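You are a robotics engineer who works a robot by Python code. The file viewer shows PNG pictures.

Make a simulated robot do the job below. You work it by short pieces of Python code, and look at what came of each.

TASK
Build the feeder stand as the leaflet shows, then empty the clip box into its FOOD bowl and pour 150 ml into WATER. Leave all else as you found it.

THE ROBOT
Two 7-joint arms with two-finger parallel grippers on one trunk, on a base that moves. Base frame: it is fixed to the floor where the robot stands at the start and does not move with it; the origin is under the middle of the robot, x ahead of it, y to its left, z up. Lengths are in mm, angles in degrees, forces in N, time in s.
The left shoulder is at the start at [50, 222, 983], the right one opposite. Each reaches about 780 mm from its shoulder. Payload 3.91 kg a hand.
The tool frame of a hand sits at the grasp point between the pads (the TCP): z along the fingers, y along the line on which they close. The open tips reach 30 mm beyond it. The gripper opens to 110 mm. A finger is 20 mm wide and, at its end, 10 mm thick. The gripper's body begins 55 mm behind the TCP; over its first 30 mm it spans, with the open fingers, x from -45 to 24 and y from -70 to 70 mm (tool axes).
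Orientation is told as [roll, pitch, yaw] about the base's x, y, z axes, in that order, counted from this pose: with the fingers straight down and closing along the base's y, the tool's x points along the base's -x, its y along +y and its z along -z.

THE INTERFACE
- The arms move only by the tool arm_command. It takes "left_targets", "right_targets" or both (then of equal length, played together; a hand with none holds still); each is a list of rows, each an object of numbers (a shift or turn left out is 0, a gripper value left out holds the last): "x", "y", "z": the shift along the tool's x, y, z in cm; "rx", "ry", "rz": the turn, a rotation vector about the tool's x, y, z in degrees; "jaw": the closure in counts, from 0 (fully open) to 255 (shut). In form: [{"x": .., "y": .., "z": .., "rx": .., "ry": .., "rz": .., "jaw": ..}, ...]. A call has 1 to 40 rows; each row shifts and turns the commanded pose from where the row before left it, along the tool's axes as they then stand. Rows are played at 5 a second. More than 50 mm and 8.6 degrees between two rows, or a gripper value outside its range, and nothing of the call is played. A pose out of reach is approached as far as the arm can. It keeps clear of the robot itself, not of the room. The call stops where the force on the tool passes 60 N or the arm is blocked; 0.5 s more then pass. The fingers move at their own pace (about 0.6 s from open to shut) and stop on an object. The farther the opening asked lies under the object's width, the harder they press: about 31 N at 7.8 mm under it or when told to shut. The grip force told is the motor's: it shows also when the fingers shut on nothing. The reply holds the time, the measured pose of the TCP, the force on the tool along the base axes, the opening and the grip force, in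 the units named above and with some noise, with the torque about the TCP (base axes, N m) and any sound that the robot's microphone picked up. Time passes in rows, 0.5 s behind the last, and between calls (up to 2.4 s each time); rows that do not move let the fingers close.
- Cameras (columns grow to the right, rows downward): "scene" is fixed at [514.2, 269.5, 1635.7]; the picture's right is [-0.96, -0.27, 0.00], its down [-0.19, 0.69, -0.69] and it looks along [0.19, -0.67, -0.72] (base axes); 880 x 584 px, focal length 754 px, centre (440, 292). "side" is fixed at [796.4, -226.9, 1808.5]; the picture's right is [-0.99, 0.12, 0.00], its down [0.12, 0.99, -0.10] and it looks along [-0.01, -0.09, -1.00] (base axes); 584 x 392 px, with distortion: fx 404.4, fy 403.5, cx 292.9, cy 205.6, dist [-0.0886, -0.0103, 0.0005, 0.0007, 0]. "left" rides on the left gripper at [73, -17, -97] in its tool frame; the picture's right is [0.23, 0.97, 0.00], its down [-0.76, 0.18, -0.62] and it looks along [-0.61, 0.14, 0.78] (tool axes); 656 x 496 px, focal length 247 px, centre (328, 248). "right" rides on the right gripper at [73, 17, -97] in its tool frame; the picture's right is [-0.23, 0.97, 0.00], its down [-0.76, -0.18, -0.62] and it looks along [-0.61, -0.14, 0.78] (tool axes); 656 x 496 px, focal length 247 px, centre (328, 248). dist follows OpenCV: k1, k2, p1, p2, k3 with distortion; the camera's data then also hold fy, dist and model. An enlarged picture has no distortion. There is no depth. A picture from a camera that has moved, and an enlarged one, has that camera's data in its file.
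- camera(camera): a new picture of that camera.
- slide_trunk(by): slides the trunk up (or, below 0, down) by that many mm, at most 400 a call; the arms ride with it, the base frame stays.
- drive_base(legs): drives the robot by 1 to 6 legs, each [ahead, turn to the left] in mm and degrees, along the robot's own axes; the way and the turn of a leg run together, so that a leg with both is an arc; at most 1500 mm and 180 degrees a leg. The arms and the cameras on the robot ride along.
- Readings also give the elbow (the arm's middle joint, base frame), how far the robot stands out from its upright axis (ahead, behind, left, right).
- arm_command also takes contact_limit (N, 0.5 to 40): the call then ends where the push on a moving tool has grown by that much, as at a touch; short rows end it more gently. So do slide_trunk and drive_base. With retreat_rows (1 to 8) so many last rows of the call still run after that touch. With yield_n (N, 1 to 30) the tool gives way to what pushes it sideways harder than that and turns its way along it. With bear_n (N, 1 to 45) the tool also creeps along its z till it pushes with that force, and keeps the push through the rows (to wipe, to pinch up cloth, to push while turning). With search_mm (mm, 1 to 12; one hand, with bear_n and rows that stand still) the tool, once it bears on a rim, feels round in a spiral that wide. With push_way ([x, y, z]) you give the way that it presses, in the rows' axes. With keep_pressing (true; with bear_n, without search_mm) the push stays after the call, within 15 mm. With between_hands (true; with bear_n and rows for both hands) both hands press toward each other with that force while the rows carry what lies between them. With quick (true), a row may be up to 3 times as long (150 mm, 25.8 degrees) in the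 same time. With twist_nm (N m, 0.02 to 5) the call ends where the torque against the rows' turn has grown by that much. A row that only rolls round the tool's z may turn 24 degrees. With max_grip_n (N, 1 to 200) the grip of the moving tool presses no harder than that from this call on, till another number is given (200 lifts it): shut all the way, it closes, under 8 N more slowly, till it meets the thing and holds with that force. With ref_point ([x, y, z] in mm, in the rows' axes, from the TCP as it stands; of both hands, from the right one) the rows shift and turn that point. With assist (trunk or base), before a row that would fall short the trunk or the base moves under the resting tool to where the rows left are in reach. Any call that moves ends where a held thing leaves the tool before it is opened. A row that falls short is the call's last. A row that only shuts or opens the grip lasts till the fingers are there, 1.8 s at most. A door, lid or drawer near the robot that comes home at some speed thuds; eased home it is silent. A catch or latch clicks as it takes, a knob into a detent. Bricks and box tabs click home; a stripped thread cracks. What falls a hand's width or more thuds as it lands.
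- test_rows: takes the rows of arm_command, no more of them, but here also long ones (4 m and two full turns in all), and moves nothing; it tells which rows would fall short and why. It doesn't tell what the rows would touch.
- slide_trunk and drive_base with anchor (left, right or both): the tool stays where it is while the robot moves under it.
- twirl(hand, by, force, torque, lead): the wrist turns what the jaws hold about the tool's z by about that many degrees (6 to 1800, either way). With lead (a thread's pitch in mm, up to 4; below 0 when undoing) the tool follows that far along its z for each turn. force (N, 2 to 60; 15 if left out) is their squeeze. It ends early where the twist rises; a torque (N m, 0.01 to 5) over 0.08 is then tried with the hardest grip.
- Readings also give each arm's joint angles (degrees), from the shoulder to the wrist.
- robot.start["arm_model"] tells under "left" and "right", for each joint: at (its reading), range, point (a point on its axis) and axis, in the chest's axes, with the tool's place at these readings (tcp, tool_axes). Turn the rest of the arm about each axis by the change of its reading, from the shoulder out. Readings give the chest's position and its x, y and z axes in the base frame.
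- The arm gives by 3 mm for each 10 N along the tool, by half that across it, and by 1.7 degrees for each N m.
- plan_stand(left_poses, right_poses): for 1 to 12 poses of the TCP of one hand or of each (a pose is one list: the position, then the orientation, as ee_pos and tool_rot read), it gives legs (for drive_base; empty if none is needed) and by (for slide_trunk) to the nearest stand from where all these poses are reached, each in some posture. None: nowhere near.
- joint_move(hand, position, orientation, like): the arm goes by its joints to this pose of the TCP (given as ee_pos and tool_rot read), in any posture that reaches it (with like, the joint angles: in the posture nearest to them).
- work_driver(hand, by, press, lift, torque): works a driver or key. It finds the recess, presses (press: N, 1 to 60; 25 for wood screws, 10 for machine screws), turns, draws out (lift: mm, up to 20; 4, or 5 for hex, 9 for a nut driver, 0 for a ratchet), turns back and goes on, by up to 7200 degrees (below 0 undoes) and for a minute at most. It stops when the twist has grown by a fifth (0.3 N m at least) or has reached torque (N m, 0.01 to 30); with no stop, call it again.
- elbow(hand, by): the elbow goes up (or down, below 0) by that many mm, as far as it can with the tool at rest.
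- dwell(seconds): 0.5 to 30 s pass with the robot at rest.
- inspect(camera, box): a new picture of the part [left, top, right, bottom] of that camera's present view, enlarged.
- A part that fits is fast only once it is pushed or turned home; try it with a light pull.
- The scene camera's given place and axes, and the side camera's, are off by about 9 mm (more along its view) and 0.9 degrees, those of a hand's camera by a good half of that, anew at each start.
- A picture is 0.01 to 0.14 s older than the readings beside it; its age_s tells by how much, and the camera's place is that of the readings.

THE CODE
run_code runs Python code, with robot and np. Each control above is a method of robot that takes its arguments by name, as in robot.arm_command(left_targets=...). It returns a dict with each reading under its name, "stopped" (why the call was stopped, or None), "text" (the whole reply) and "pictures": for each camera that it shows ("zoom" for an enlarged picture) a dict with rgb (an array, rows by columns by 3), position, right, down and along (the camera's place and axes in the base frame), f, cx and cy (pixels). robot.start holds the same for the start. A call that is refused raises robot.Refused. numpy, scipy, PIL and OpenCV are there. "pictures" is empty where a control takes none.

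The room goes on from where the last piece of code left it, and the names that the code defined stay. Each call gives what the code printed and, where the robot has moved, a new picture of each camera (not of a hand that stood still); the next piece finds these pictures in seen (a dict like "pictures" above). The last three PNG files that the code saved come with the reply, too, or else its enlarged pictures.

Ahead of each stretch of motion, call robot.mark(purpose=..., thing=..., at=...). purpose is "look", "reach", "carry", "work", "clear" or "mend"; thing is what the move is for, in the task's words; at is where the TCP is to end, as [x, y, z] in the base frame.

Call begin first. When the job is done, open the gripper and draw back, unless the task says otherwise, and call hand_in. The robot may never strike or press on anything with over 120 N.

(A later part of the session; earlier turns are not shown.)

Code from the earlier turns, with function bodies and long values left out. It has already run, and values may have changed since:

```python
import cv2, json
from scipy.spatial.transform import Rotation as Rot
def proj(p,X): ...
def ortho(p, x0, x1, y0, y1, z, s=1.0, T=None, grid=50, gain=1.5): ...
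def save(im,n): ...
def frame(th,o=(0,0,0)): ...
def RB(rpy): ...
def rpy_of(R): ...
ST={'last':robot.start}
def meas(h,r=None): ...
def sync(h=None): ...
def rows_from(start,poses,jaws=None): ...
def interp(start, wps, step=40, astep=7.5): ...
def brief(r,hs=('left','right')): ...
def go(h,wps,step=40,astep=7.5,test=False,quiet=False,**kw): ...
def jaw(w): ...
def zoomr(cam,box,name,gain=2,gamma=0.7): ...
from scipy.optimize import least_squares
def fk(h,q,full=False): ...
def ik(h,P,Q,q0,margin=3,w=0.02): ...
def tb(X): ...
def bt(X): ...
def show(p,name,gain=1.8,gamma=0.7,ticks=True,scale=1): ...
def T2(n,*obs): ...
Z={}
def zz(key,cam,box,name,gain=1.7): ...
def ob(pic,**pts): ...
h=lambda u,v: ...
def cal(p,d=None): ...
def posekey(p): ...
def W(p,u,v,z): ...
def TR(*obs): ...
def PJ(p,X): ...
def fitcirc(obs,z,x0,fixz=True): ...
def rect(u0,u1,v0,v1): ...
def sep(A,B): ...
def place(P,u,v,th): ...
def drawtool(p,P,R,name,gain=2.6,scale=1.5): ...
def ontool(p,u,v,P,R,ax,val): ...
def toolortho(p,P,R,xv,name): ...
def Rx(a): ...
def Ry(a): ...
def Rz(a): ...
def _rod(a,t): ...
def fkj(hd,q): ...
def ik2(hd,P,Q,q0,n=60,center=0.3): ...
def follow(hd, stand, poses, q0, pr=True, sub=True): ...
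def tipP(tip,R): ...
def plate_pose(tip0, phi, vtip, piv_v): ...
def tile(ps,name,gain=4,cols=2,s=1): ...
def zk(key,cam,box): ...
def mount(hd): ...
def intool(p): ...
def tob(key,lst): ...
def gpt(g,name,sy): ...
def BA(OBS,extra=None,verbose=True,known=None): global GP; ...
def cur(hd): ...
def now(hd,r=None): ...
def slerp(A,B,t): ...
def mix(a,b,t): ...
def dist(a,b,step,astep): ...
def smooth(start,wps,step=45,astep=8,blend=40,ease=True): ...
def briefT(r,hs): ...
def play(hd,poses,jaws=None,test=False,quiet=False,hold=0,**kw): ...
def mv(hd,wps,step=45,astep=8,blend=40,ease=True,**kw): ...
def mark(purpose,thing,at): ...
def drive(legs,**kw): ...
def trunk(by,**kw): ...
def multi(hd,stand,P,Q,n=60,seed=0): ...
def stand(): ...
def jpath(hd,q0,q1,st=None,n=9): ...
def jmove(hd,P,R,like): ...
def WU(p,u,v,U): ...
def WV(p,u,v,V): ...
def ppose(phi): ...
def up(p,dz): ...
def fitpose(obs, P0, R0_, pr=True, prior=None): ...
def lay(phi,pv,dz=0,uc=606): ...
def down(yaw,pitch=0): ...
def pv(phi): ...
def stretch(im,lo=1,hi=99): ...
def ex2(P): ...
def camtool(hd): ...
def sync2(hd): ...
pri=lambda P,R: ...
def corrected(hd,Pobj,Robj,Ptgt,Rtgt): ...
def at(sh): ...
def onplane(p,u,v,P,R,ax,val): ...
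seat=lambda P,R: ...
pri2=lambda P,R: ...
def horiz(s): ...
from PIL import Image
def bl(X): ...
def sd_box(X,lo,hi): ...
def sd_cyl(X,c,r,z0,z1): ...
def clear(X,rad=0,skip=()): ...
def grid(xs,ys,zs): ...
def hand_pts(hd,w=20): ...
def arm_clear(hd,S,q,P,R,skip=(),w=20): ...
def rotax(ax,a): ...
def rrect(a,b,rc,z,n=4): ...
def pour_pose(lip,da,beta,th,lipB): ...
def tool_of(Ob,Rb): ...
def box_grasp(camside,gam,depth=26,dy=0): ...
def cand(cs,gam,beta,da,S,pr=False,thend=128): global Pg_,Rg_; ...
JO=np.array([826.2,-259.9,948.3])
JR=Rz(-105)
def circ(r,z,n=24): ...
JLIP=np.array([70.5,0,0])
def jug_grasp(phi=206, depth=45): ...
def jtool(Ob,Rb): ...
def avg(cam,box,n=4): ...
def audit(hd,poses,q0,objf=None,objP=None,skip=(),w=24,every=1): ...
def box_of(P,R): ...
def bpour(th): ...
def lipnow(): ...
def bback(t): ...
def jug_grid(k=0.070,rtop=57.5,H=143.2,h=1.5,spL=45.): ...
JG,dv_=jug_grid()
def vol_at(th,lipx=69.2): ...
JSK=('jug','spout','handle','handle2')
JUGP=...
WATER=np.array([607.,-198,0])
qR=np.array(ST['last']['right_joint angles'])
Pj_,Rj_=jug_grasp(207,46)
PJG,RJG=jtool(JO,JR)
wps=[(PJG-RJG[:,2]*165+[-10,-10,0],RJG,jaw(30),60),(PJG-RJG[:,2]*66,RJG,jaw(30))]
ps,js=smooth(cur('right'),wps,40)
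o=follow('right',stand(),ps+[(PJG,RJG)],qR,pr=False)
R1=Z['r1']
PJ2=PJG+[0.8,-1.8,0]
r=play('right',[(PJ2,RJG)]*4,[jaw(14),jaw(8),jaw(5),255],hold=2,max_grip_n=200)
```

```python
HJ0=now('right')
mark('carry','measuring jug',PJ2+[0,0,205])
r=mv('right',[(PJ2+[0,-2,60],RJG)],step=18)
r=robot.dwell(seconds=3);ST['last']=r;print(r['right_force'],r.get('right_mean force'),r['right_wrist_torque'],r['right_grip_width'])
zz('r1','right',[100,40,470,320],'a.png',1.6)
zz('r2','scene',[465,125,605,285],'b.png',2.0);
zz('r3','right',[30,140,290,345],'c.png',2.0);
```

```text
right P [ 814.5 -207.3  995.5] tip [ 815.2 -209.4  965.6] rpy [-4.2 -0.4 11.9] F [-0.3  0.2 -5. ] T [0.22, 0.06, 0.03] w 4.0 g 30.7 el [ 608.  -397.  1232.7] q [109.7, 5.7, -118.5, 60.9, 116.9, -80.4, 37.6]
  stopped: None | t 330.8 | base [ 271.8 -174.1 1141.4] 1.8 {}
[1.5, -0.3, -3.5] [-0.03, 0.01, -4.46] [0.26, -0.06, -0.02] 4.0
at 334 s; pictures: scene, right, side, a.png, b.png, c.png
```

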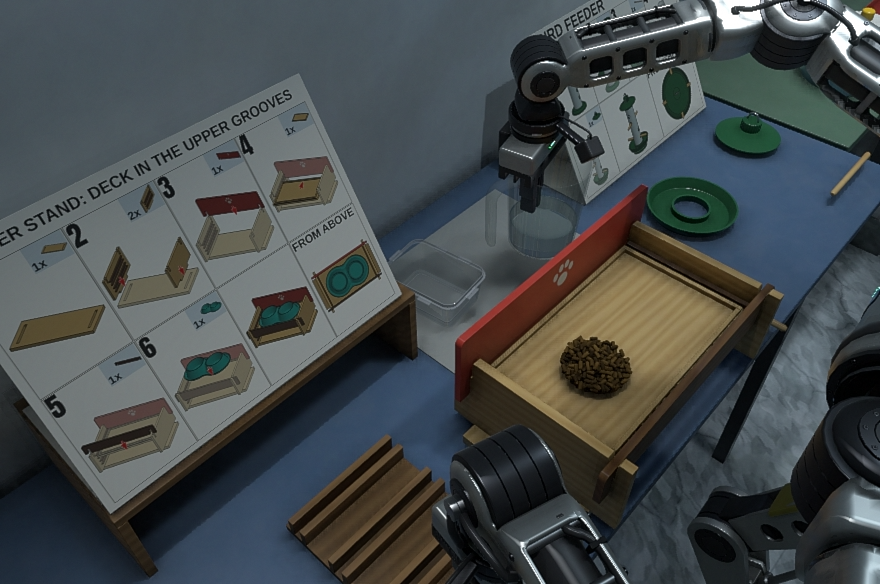

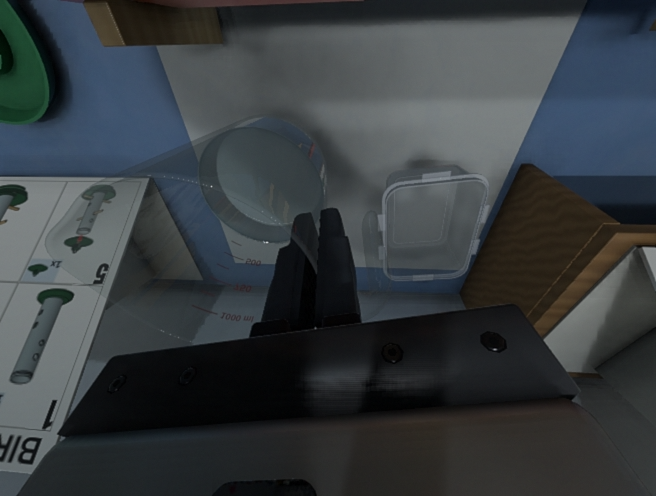

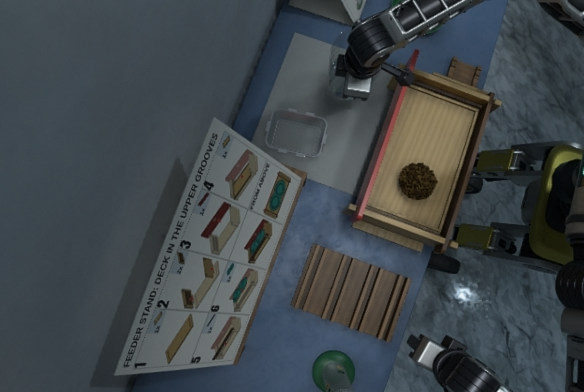

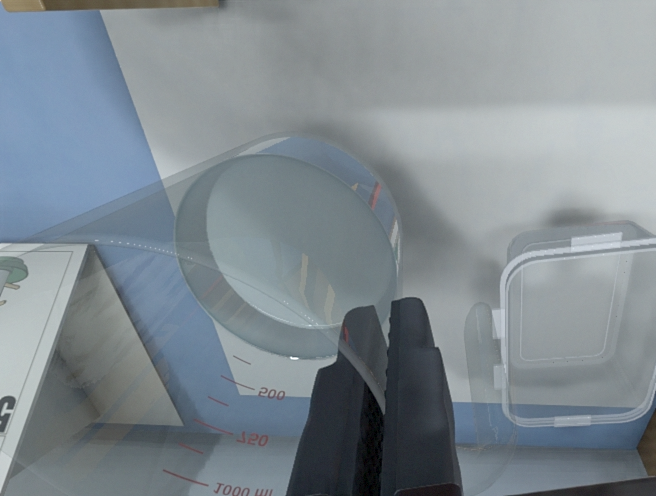

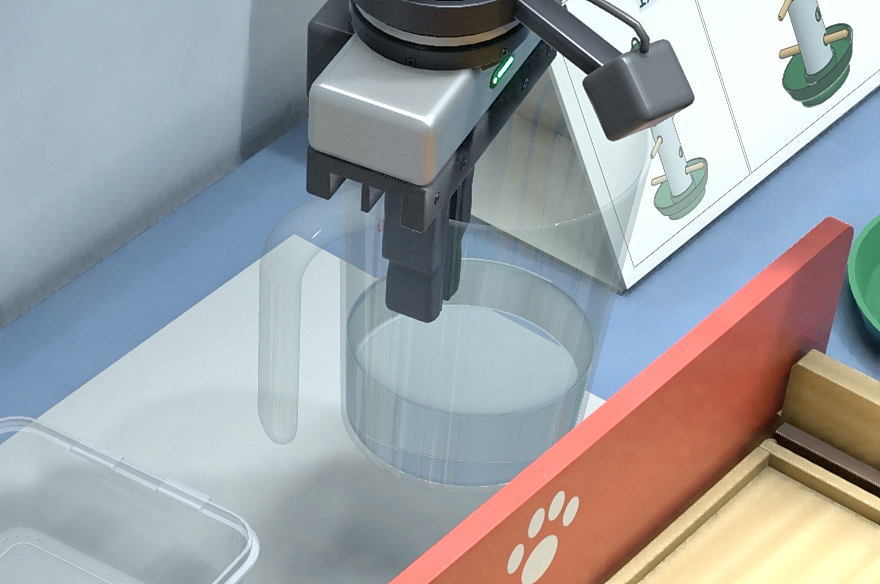

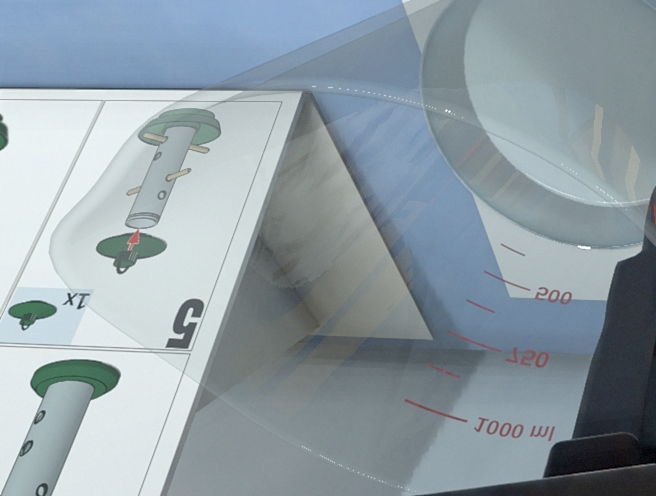

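```python
MK=[JR.T@(np.array(X)-JO) for X in [(874,-295.1,924.6),(872.7,-294.6,911.9),(872.1,-294,898.6),(871.6,-293.6,884.4),(871,-292.8,870.1),(870.3,-292.9,854.6)]]
an_=np.radians(np.arange(-180,180,1.0));RIMJ=np.c_[(59.3+11.6*np.exp(-(np.degrees(an_)/17.)**2))*np.cos(an_),(59.3+11.6*np.exp(-(np.degrees(an_)/17.)**2))*np.sin(an_),0*an_]
def curve_res(p,pts,X):
    uv=PJ(p,X);out=[]
    for q_ in pts:
        a_=uv[:-1];b_=uv[1:];t=np.clip(((q_-a_)*(b_-a_)).sum(1)/(((b_-a_)**2).sum(1)+1e-9),0,1);c_=a_+(b_-a_)*t[:,None];d_=np.linalg.norm(c_-q_,axis=1);i=d_.argmin()
        n_=(b_-a_)[i];out.append(d_[i]*np.sign(n_[0]*(q_-c_[i])[1]-n_[1]*(q_-c_[i])[0]))
    return np.array(out)
def fitjug(O0,Rj0,ptobs,curves):
    def f(x_):
        Rj=Rot.from_rotvec(x_[3:]/100).as_matrix()@Rj0;Oj=O0+x_[:3];res=[]
        for p,uv,X in ptobs: res.append((PJ(p,Oj+Rj@X)[0]-uv)/2.)
        for p,pts,X,w in curves: res.append(curve_res(p,np.array(pts,float),X@Rj.T+Oj)/w)
        return np.concatenate(res+[x_*0.05])
    s_=least_squares(f,np.zeros(6),diff_step=None,x_scale=1.0);print('res',np.round(s_.fun,1))
    return O0+s_.x[:3],Rot.from_rotvec(s_.x[3:]/100).as_matrix()@Rj0
R3,R2=Z['r3'],Z['r2']
Ph,Rh_=now('right');Rj0=Rh_@Rj_.T;O0=Ph-Rj0@Pj_
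Oj,Rj=fitjug(O0,Rj0,[(R3,uv,X) for uv,X in zip([(405,401),(428,365),(448,332),(467,301),(484,271),(501,244)],MK)]+[(R2,(281,432),JR.T@(np.array([850.1,-173.5,829.4])-JO))],
  [(R3,[(270,88),(350,90),(420,103),(500,130),(580,172),(640,222),(330,457),(400,489),(250,416),(50,245),(62,282),(100,180),(160,113),(130,338)],RIMJ,2.),
   (R2,[(500,227),(560,222),(620,196)],RIMJ,2.),(R2,[(343,415),(365,455),(410,480),(460,489)],circ(49.2,-146.5,180),3.)])
print(O0,Oj,Rot.from_matrix(Rj@JR.T).as_euler('xyz',degrees=True).round(2),Rot.from_matrix(Rj0@JR.T).as_euler('xyz',degrees=True).round(2))
print('lip',O0+Rj0@JLIP,Oj+Rj@JLIP)
```

```text
res [ 0.1 -0.  -1.  -0.3 -0.6 -0.3 -0.5 -0.5  0.3  0.2 -0.5 -0.4  0.5  2.4
 -1.8 -1.2 -0.4  0.5  1.2 -0.1 -2.8 -0.  -1.5  0.7  0.5  0.7  1.2  0.4
  0.9  0.9  0.4 -0.1 -0.5 -1.4 -1.9 -0.1  0.1 -0.1 -0.  -0.  -0.2]
[ 826.2 -263.5 1010.9] [ 824.4 -261.7 1009.7] [-0.  -0.4 -2.4] [ 0.2 -0.3 -0.1]
lip [ 807.9 -331.5 1010.6] [ 803.3 -329.  1009.6]
at 334 s; pictures: none, as the robot has not moved
```

```python
Pj_=Rj.T@(Ph-Oj);Rj_=Rj.T@Rh_
def jug_of(P,R): Rb=R@Rj_.T;return P-Rb@Pj_,Rb
DJ=-52;DVJ=np.array([np.cos(np.radians(DJ)),np.sin(np.radians(DJ)),0])
JT=[0,12,20,40,50,56,60,66,70,75];JZ_=[1150,1128,1100,1058,1026,1010,999,985,976,970]
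def jpour(th,dz=0): return jtool(*pour_pose(WATER-DVJ*15+[0,0,np.interp(th,JT,JZ_)+dz],DJ,0,th,JLIP))
up=jtool(np.array([812,-258,1162.]),Rz(-104))
mid=jtool(np.array([640,-185,1164.]),Rz(-68))
ps,_=smooth(cur('right'),[(*up,None,35),(*mid,None,45),(*jpour(14),None,15),jpour(24)],32,5.5,ease=False)
ps=[mix(cur('right'),ps[0],0.5)]+ps+[jpour(t) for t in (29,34,39,43,47,50,52)]
qR=np.array(ST['last']['right_joint angles'])
o=audit('right',ps+[jpour(t) for t in (56,60,66,70)],qR,jug_of,JUGP,skip=JSK,w=4)
play('right',ps,test=True)
```

```text
0 [ 813. -207. 1008.] e0 m29 el [ 612. -400. 1235.] arm (88.6, 'back') obj (40.6, 'box')
1 [ 812. -207. 1023.] e0 m30 el [ 611. -402. 1239.] arm (87.0, 'back') obj (48.1, 'sideR')
2 [ 809. -206. 1054.] e0 m26 el [ 605. -401. 1252.] arm (90.7, 'back') obj (48.2, 'sideR')
3 [ 805. -206. 1085.] e0 m23 el [ 600. -398. 1265.] arm (104.0, 'back') obj (49.8, 'sideR')
4 [ 802. -205. 1116.] e0 m19 el [ 594. -394. 1278.] arm (123.8, 'back') obj (52.1, 'back')
5 [ 787. -201. 1142.] e0 m18 el [ 585. -395. 1294.] arm (137.8, 'back') obj (45.6, 'back')
6 [ 758. -193. 1148.] e0 m19 el [ 576. -407. 1308.] arm (133.0, 'back') obj (31.7, 'back')
7 [ 728. -185. 1148.] e0 m21 el [ 569. -417. 1316.] arm (129.4, 'back') obj (27.7, 'back')
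8 [ 698. -177. 1148.] e0 m22 el [ 563. -424. 1323.] arm (129.6, 'back') obj (28.0, 'back')
9 [ 669. -169. 1149.] e0 m23 el [ 558. -428. 1329.] arm (132.7, 'back') obj (28.3, 'back')
10 [ 639. -161. 1149.] e0 m25 el [ 553. -429. 1335.] arm (139.8, 'back') obj (28.5, 'back')
11 [ 609. -151. 1148.] e0 m26 el [ 550. -429. 1338.] arm (151.6, 'back') obj (27.1, 'back')
12 [ 581. -141. 1146.] e0 m28 el [ 549. -430. 1339.] arm (165.9, 'back') obj (38.3, 'back')
13 [ 556. -131. 1143.] e0 m31 el [ 551. -430. 1337.] arm (163.4, 'bowlR') obj (50.9, 'bowlR')
14 [ 533. -121. 1140.] e0 m33 el [ 557. -429. 1330.] arm (160.6, 'bowlL') obj (42.6, 'bowlR')
15 [ 511. -111. 1136.] e0 m33 el [ 564. -427. 1322.] arm (159.2, 'bowlL') obj (35.4, 'bowlR')
16 [ 505. -110. 1132.] e0 m32 el [ 573. -438. 1307.] arm (156.0, 'bowlL') obj (26.0, 'bowlL')
17 [ 507. -111. 1127.] e0 m30 el [ 581. -453. 1289.] arm (151.7, 'bowlL') obj (17.3, 'bowlL')
18 [ 509. -114. 1126.] e0 m29 el [ 587. -468. 1272.] arm (151.0, 'bowlL') obj (14.5, 'bowlL')
19 [ 511. -118. 1125.] e0 m27 el [ 591. -483. 1253.] arm (150.1, 'bowlL') obj (13.2, 'bowlL')
20 [ 515. -122. 1124.] e0 m26 el [ 594. -497. 1232.] arm (148.9, 'bowlL') obj (13.6, 'bowlL')
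21 [ 517. -125. 1119.] e0 m25 el [ 595. -508. 1213.] arm (144.7, 'bowlL') obj (11.6, 'bowlL')
22 [ 521. -130. 1113.] e0 m24 el [ 595. -519. 1192.] arm (139.2, 'bowlL') obj (11.3, 'bowlL')
23 [ 523. -133. 1108.] e0 m24 el [ 594. -527. 1176.] arm (135.0, 'bowlL') obj (11.1, 'bowlL')
24 [ 525. -135. 1106.] e0 m24 el [ 593. -531. 1165.] arm (133.2, 'bowlL') obj (11.4, 'bowlL')
25 [ 529. -140. 1101.] e0 m24 el [ 589. -541. 1145.] arm (129.3, 'bowlL') obj (12.1, 'bowlL')
26 [ 533. -145. 1095.] e0 m24 el [ 583. -549. 1125.] arm (124.4, 'bowlR') obj (11.1, 'bowlL')
27 [ 539. -153. 1088.] e0 m24 el [ 573. -560. 1098.] arm (109.2, 'bowlR') obj (11.5, 'bowlL')
28 [ 544. -159. 1083.] e0 m25 el [ 565. -565. 1079.] arm (98.9, 'bowlR') obj (11.1, 'bowlL')
test 25 every row is in reach
at 334 s; pictures: scene, side
```

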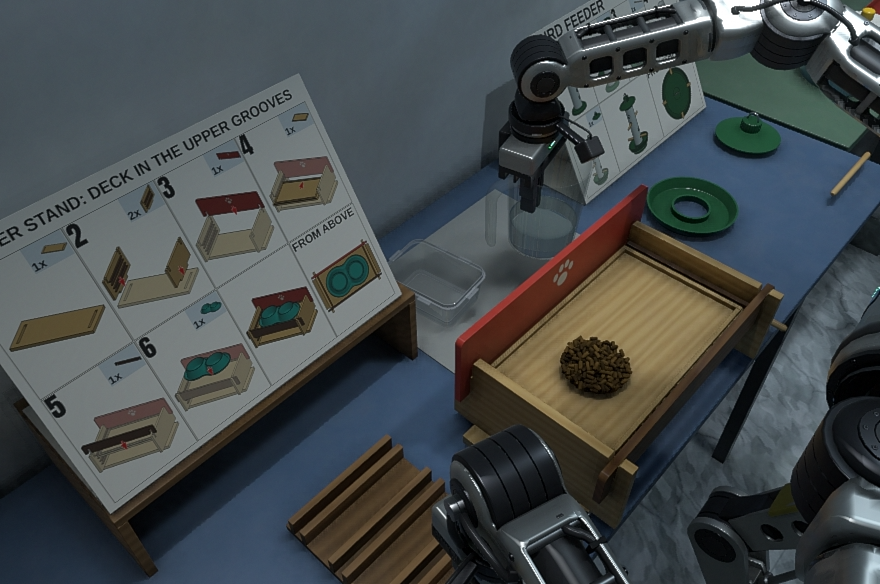

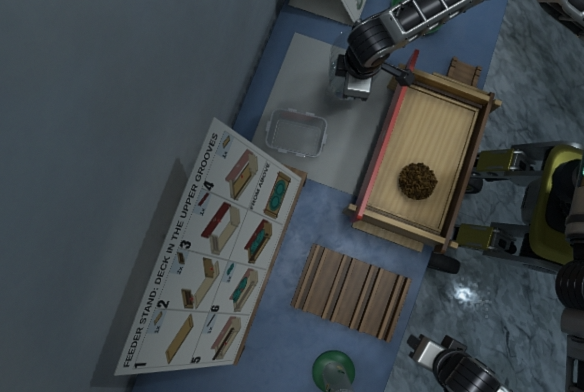

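```python
ps=ps[:-7]+[jpour(t) for t in (28.5,33,37,41,44,47,49,50)]
mark('carry','measuring jug',jpour(50)[0])
r=play('right',ps)
def jnow():
    Ob,Rb=jug_of(*now('right'));l=Ob+Rb@JLIP;print('lip',l,'tilt',np.degrees(np.arccos(Rb[2,2])).round(2),'side roll',np.degrees(np.arcsin(Rb[2,1])).round(2),'clear',clear(JUGP@Rb.T+Ob,skip=JSK));return Ob,Rb
jnow()
zz('r3','right',[20,90,360,345],'a.png',1.8)
zz('r2','scene',[560,200,800,420],'b.png',1.6);
zz('r4','side',[390,80,520,210],'c.png',1.5);
```

```text
right P [ 524.5 -134.6 1108.5] tip [ 511.8 -116.9 1087.8] rpy [ 42.  -21.8  58. ] F [ 0.7  0.2 -4.6] T [-0.18, 0.02, 0.0] w 3.9 g 31.4 el [ 583.1 -533.5 1205.2] q [103.9, 33.2, -84.4, 119.5, 136.4, -58.9, 16.1]
  stopped: None | t 339.4 | base [ 271.8 -174.1 1141.6] 1.8 {}
lip [ 599.1 -188.1 1026.5] tilt 49.85 side roll -0.13 clear (10.6, 'bowlL')
at 340 s; pictures: scene, right, side, a.png, b.png, c.png
```

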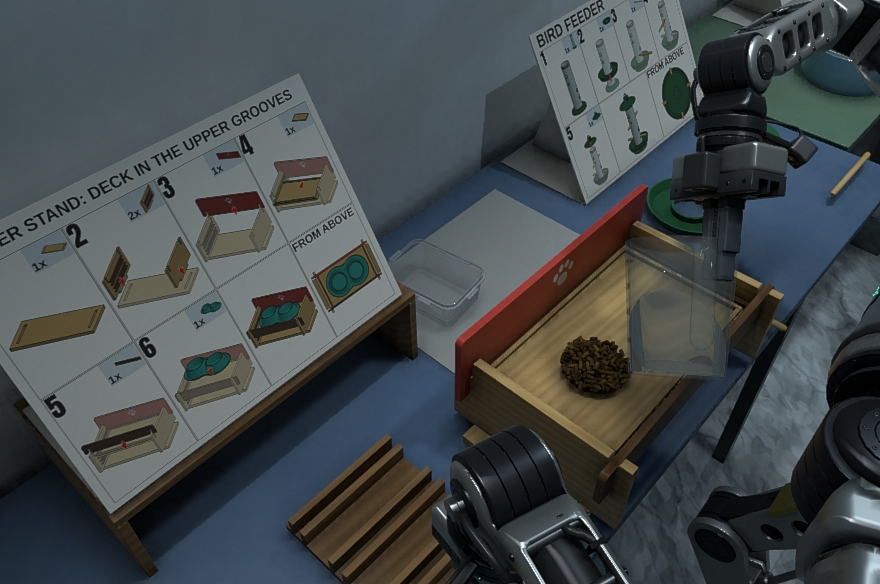

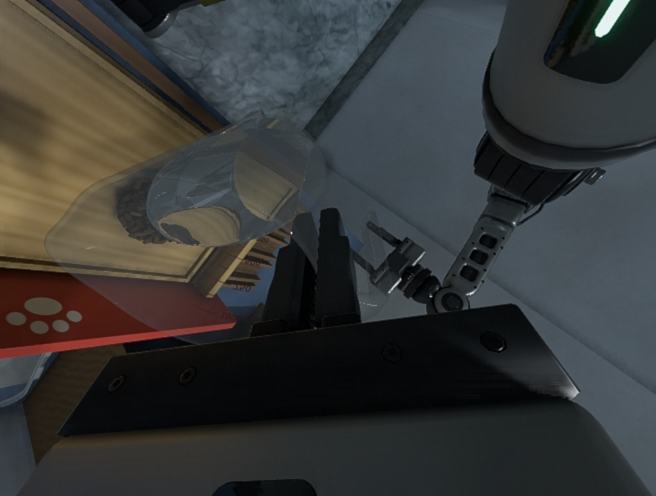

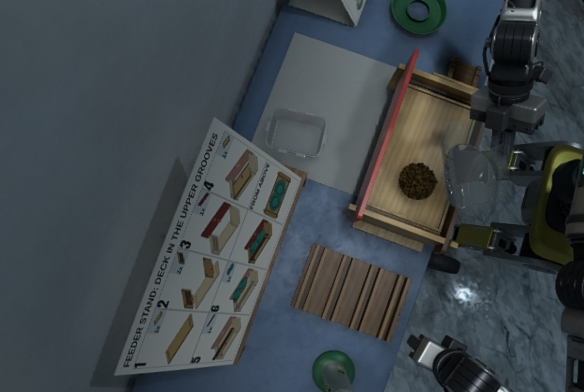

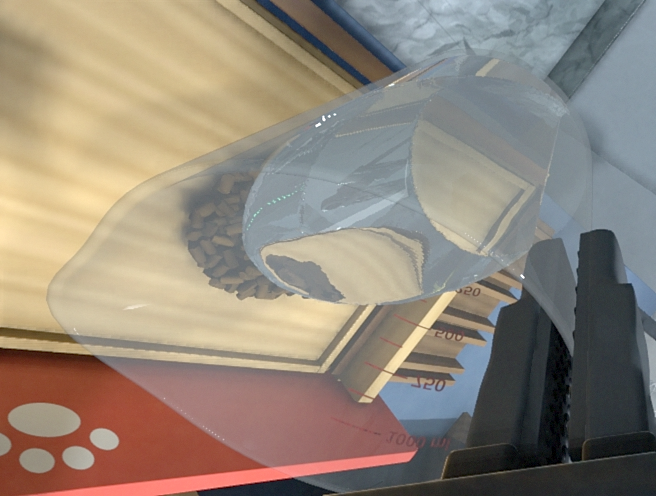

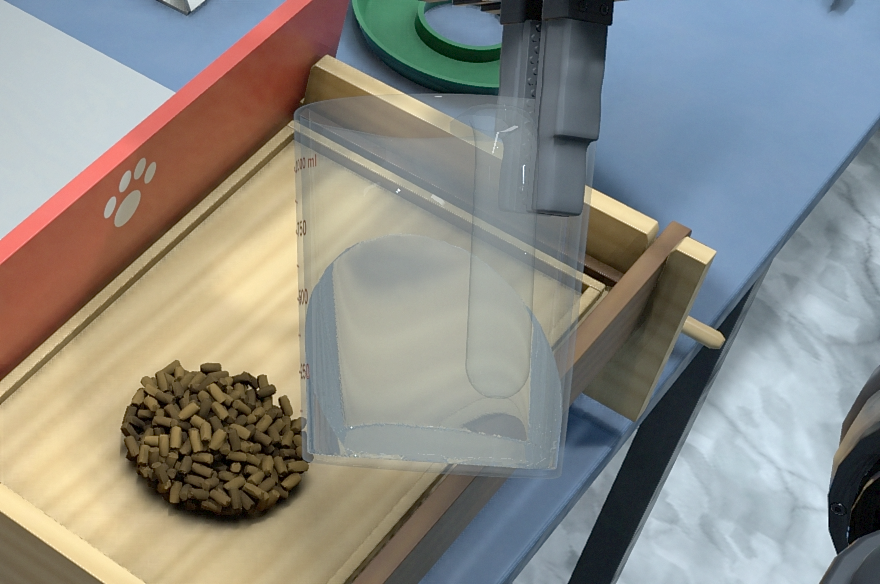

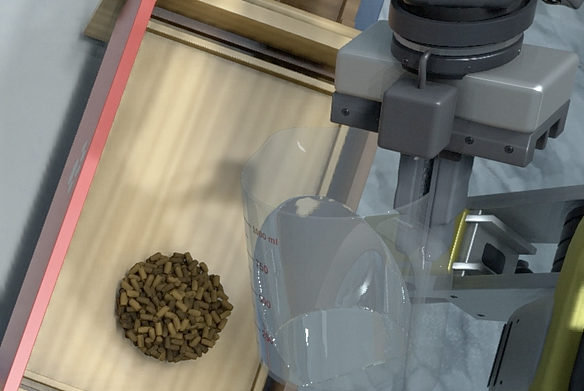

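```python
def level_for(Ob,Rb,V):
    h=np.sort(JG@Rb[2]+Ob[2]);return h[int(V/dv_)]
def water_curve(Ob,Rb,zl):
    out=[]
    for a_ in np.arange(-180,181,3.):
        zs3=np.linspace(-143.2,0,60);rr_=57.5+0.07*zs3+11.7*np.exp(-(a_/18.5)**2)*np.clip(1+zs3/45.,0,1)**1.5
        X=np.c_[rr_*np.cos(np.radians(a_)),rr_*np.sin(np.radians(a_)),zs3]@Rb.T+Ob;d_=X[:,2]-zl
        k=np.where((d_[:-1]<0)&(d_[1:]>=0))[0]
        if len(k): k=k[0];t=-d_[k]/(d_[k+1]-d_[k]);out.append(X[k]+(X[k+1]-X[k])*t)
    return np.array(out)
def overlay(p,curves,name,gain=1.7):
    im=(np.clip(p['rgb']/255*gain,0,1)**0.75*255).astype(np.uint8).copy()
    for X,col in curves:
        for u_,v_ in PJ(p,X):
            if abs(u_)<5000 and abs(v_)<5000: cv2.circle(im,(int(round(u_)),int(round(v_))),1,col,-1)
    Image.fromarray(im).save(name)
Ob,Rb=jnow()
cv=[(RIMJ[::5]@Rb.T+Ob,(255,0,0)),(circ(49.2,-146.5,60)@Rb.T+Ob,(255,0,0)),(water_curve(Ob,Rb,level_for(Ob,Rb,305)),(0,0,255)),(np.array(MK)@Rb.T+Ob,(0,160,0)),(circ(49,950,60)+WATER,(0,150,150))]
overlay(Z['r3'],cv,'a.png');overlay(Z['r2'],cv,'b.png');overlay(Z['r4'],cv,'c.png')
r=robot.dwell(seconds=3);ST['last']=r;print(r.get('right_mean force'))
```

```text
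lip [ 599.1 -188.1 1026.5] tilt 49.85 side roll -0.13 clear (10.6, 'bowlL')
[-0.02, 0.01, -4.48]
at 343 s; pictures: scene, side, a.png, b.png, c.png
```

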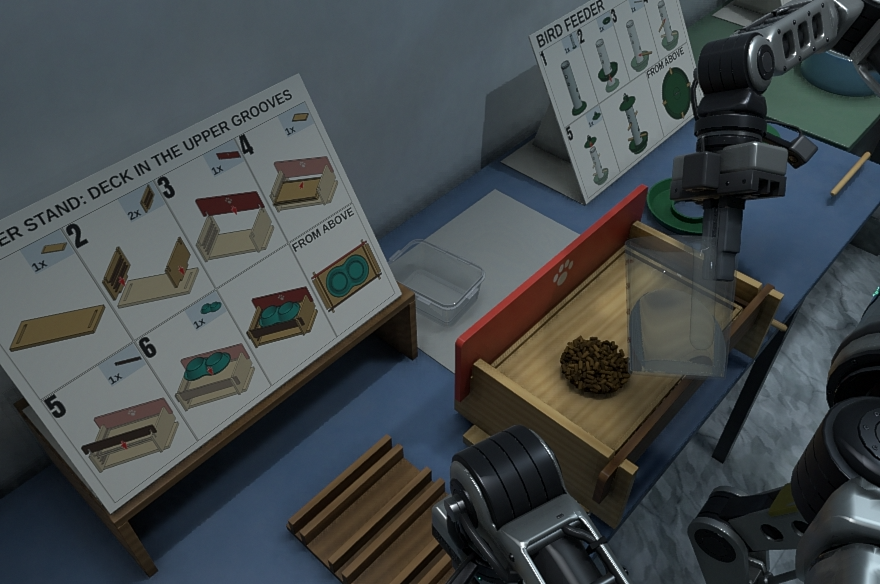

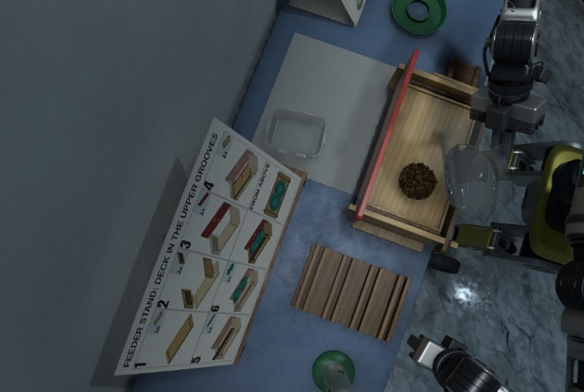

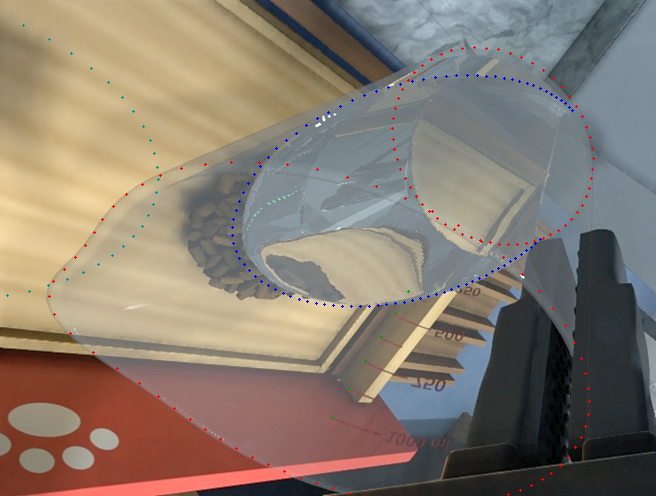

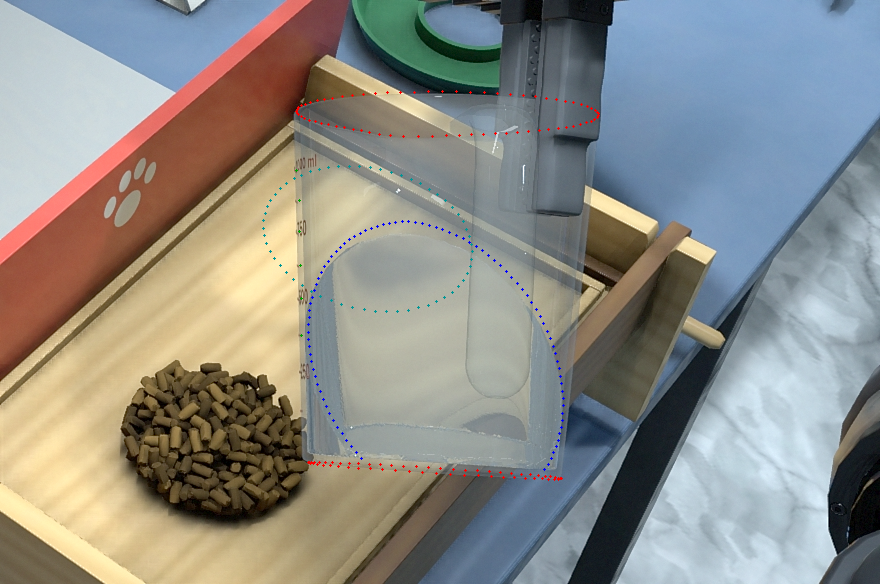

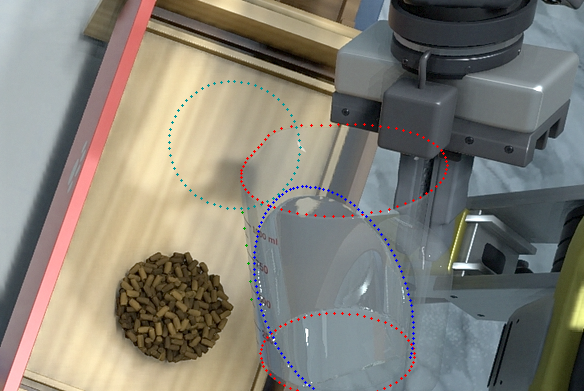

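```python
mark('work','measuring jug',jpour(66)[0])
r=play('right',[jpour(t) for t in (51.5,53.5,55.5,57,58.2,59.4,60.5,61.5,62.3,63)])
jnow()
zz('r3','right',[20,90,360,345],'a.png',1.8)
zz('r2','scene',[560,200,800,420],'b.png',1.6);
zz('r4','side',[390,80,520,210],'c.png',1.5);
r=robot.dwell(seconds=1.5);ST['last']=r;print(r.get('right_mean force'))
```

```text
right P [ 535.8 -150.3 1093.1] tip [ 520.8 -129.3 1077.9] rpy [ 55.6 -25.9  52.4] F [ 0.7 -1.  -4.8] T [-0.2, -0.03, 0.05] w 3.9 g 31.0 el [ 571.6 -564.3 1151. ] q [91.9, 40.2, -82.5, 119.7, 141.5, -56.3, 3.5]
  stopped: None | t 345.3 | base [ 271.8 -174.1 1142.6] 1.8 {}
lip [ 597.8 -187.3  993.4] tilt 62.94 side roll 0.1 clear (12.4, 'bowlL')
[0.16, -0.04, -4.28]
at 348 s; pictures: scene, right, side, a.png, b.png, c.png
```

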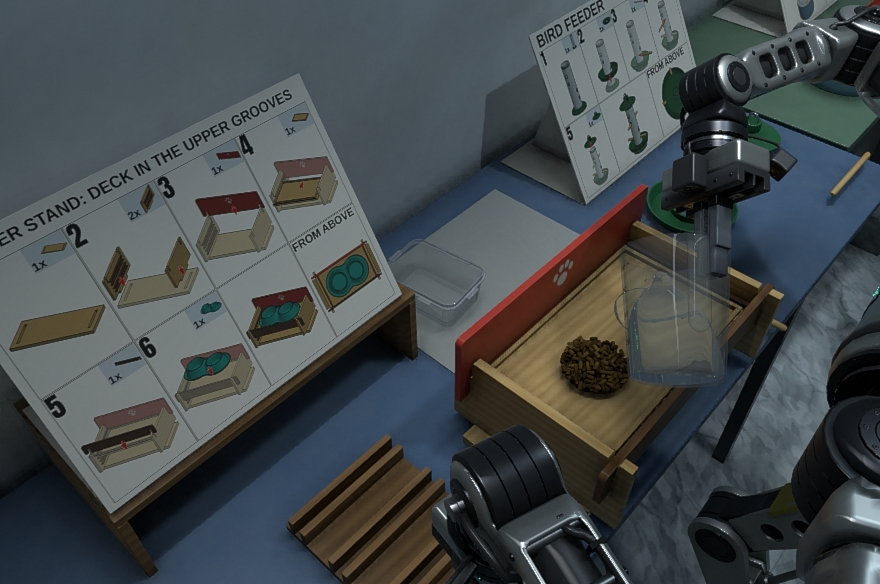

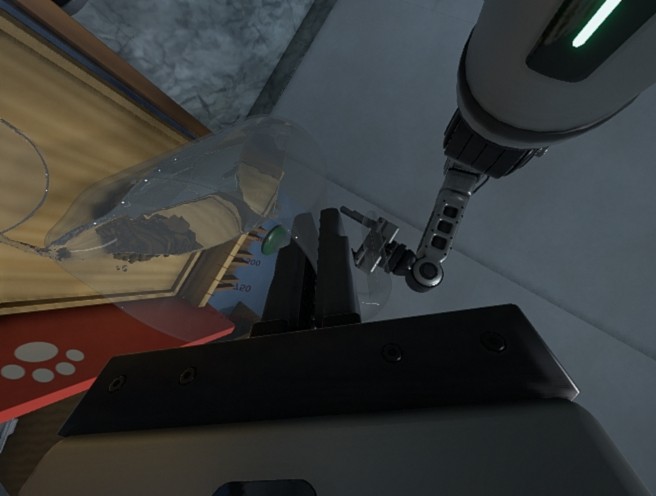

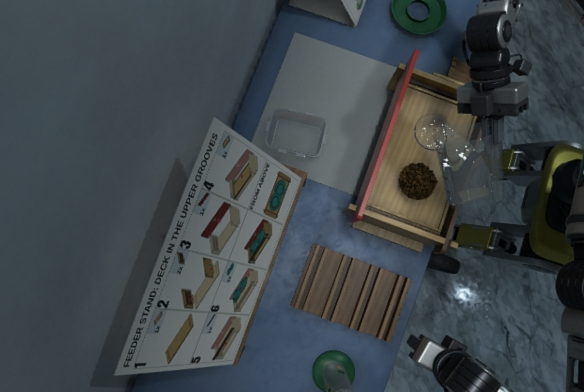

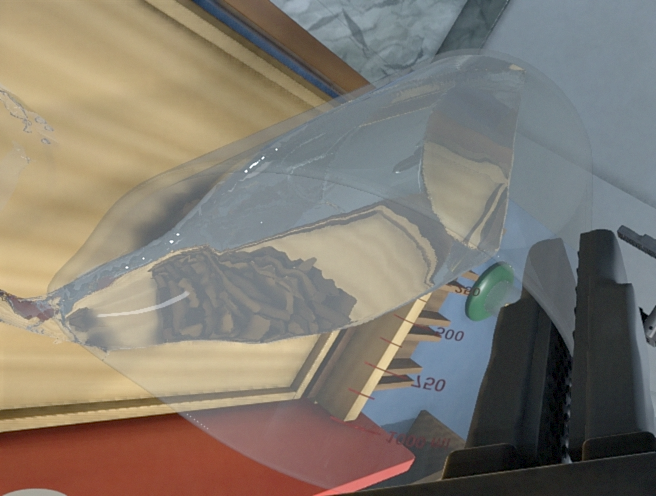

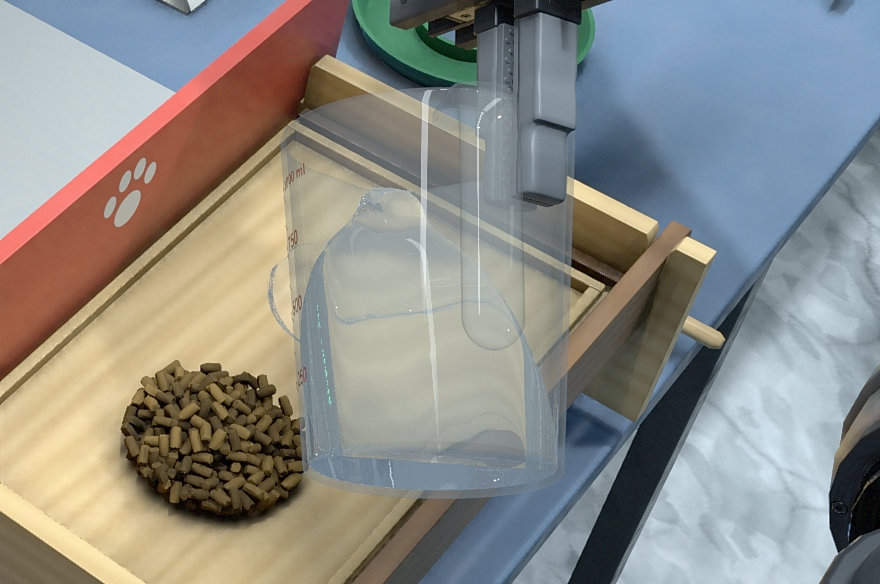

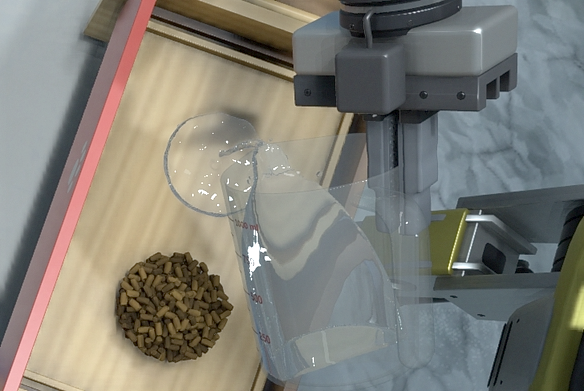

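```python
def weigh(s=2):
    r=robot.dwell(seconds=s);ST['last']=r;f=r['right_mean force'];print('t',r['clock'],f,'poured %.0f ml'%((4.47+f[2])/0.00981));return (4.47+f[2])/0.00981
r=play('right',[jpour(t) for t in (63.8,64.6,65.4,66)],quiet=True);jnow()
weigh(1.5);weigh(1.5)
zz('r3','right',[0,90,340,345],'a.png',1.8)
zz('r4','side',[400,100,490,170],'c.png',1.5);
```

```text
lip [ 599.  -189.2  986.9] tilt 65.91 side roll 0.2 clear (12.3, 'bowlL')
t 353.9 [0.18, 0.11, -3.55] poured 94 ml
t 355.4 [-0.03, 0.28, -3.53] poured 96 ml
at 356 s; pictures: scene, right, side, a.png, c.png
```

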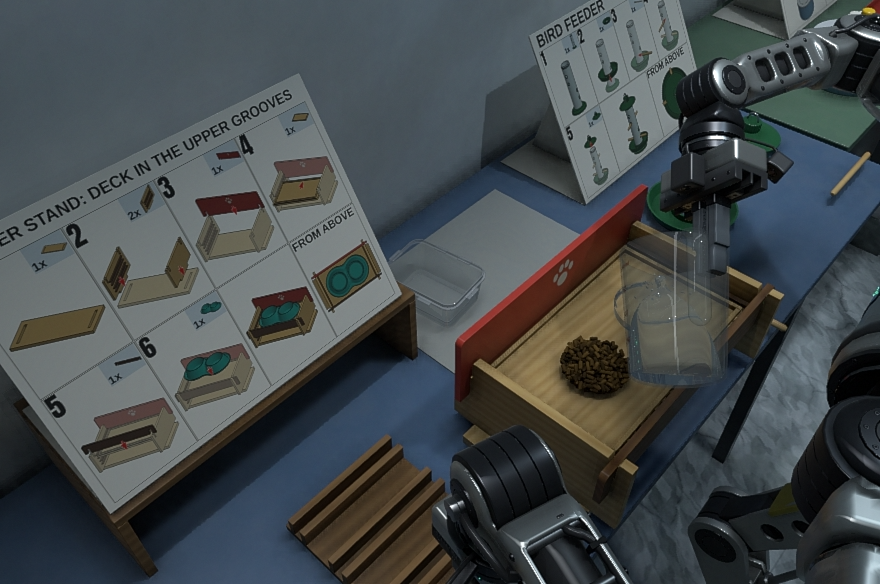

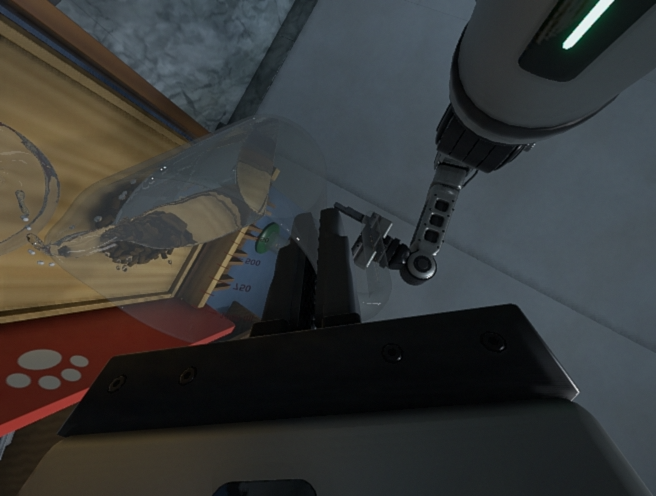

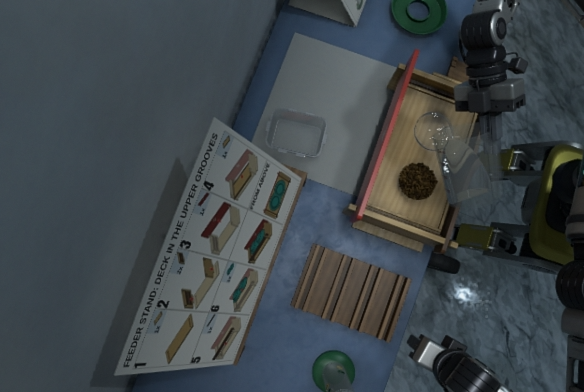

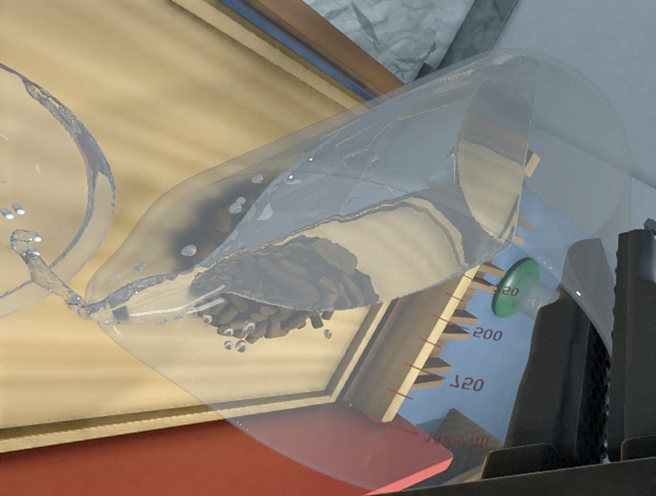

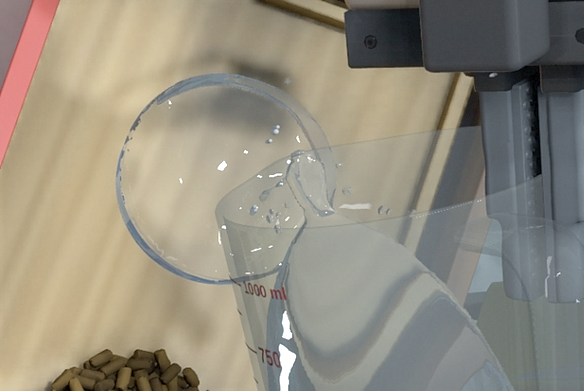

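```python
zz('w1','scene',[600,265,700,345],'a.png',1.6)
zz('w2','side',[408,106,460,156],'b.png',1.5)
zz('w3','right',[0,110,140,270],'c.png',1.8);print(Z['w1']['rgb'].shape,Z['w2']['rgb'].shape,Z['w3']['rgb'].shape)
print(robot.camera(camera='side').get('clock'))
```

```text
(584, 880, 3) (391, 584, 3) (496, 656, 3)
None
at 360 s; pictures: a.png, b.png, c.png
```

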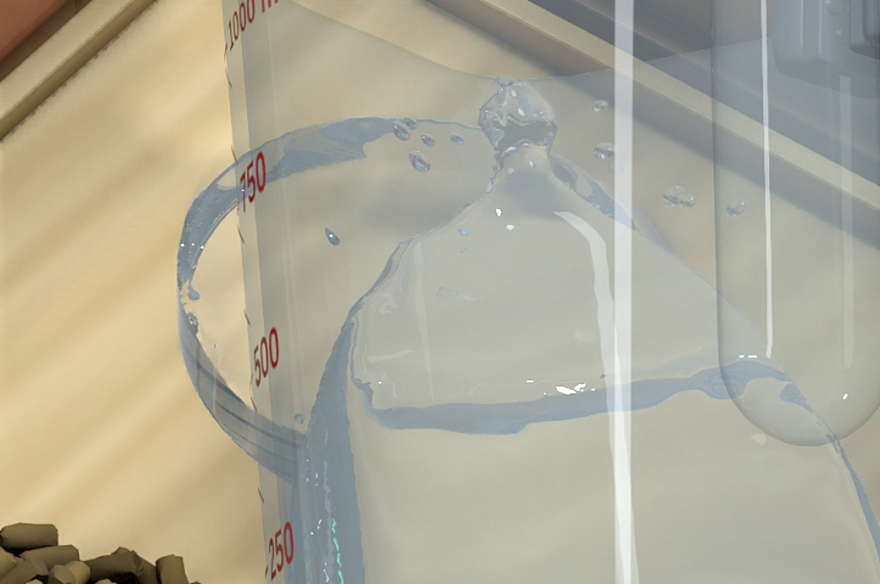

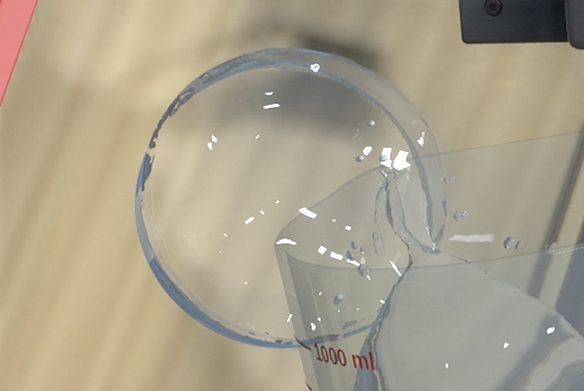

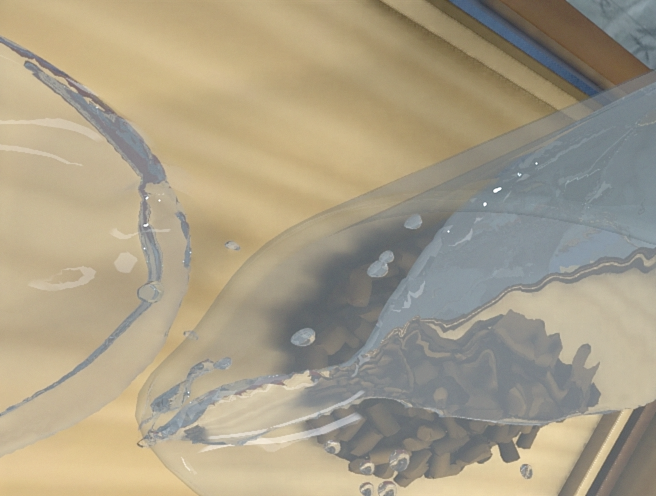

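```python
w1=[(178,280),(185,222),(215,180),(270,140),(330,122),(400,117),(470,125),(600,185),(660,240)]
w2=[(290,48),(230,60),(180,93),(148,145),(136,205),(370,70),(425,130),(444,200)]
w3=[(190,265),(165,335),(120,385),(50,430),(0,455)]
print(fitcirc([(Z['w1'],w1),(Z['w2'],w2)],922,[607,-198,44],fixz=False))
print(fitcirc([(Z['w1'],w1),(Z['w2'],w2),(Z['w3'],w3)],922,[607,-198,44],fixz=False))
print('bottom',fitcirc([(Z['w1'],[(195,385),(235,440),(290,478)]),(Z['w2'],[(160,282),(210,328),(270,347)])],905,[607,-198,41]))
print('drops',[ (W(Z['w1'],*a_,950).round(),W(Z['w1'],*a_,905).round()) for a_ in [(678,197),(736,208),(603,152)]])
print(TR((Z['w1'],678,197),(Z['w2'],512,243)),TR((Z['w1'],736,208),(Z['w2'],550,247)),TR((Z['w1'],603,152),(Z['w2'],460,216)))
Ob,Rb=jnow()
for a_,b_ in [((678,197),(512,243)),((736,208),(550,247)),((603,152),(460,216)),((420,160),(350,250))]:
    X,e=TR((Z['w1'],*a_),(Z['w2'],*b_));Y=Rb.T@(X-Ob);print(e,np.round(Y,1),np.hypot(Y[0],Y[1]).round(1))
```

```text
(array([ 604.5, -195.3,   45. ,  922.9]), np.float64(1.303015941836172))
(array([ 604.9, -196.6,   44.7,  921.9]), np.float64(1.4955398742098396))
bottom (array([ 600.8, -210.1,   54.6]), np.float64(1.3357121422347262))
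drops [(array([ 576., -219.,  950.]), array([ 591., -264.,  905.])), (array([ 567., -223.,  950.]), array([ 582., -269.,  905.])), (array([ 591., -220.,  950.]), array([ 607., -265.,  905.]))]
(array([ 561.2, -175.2,  993. ]), [0.0, 0.0]) (array([ 552.1, -176.6,  995.7]), [0.0, 0.0]) (array([ 576.2, -178.2,  991.1]), [0.1, 0.1])
lip [ 599.  -188.8  987. ] tilt 65.83 side roll 0.22 clear (12.1, 'bowlL')
[0.0, 0.0] [ 51.  -21.5 -28.5] 55.4
[0.0, 0.0] [ 46.7 -29.6 -31.5] 55.3
[0.1, 0.1] [ 57.6 -11.5 -18.7] 58.7
[0.3, 0.3] [ 62.9  17.5 -20. ] 65.3
at 360 s; pictures: none, as the robot has not moved
```

```python
WATER0=WATER.copy();ps=[]
for i,t in enumerate((66.8,67.5,68.1,68.5)):
    WATER=WATER0+np.array([-2,2,0])*(i+1)/4;ps.append(jpour(t))
r=play('right',ps,quiet=True);jnow()
weigh(2);weigh(4)
zz('w1','scene',[600,265,700,345],'a.png',1.6)
zz('w2','side',[408,106,460,156],'b.png',1.5)
zz('w3','right',[0,110,140,270],'c.png',1.8);
```

```text
lip [ 597.4 -185.4  982.1] tilt 68.16 side roll 0.01 clear (13.1, 'bowlL')
t 365.7 [0.2, -0.25, -3.21] poured 128 ml
t 369.8 [0.07, 0.0, -2.95] poured 155 ml
at 371 s; pictures: scene, right, side, a.png, b.png, c.png
```

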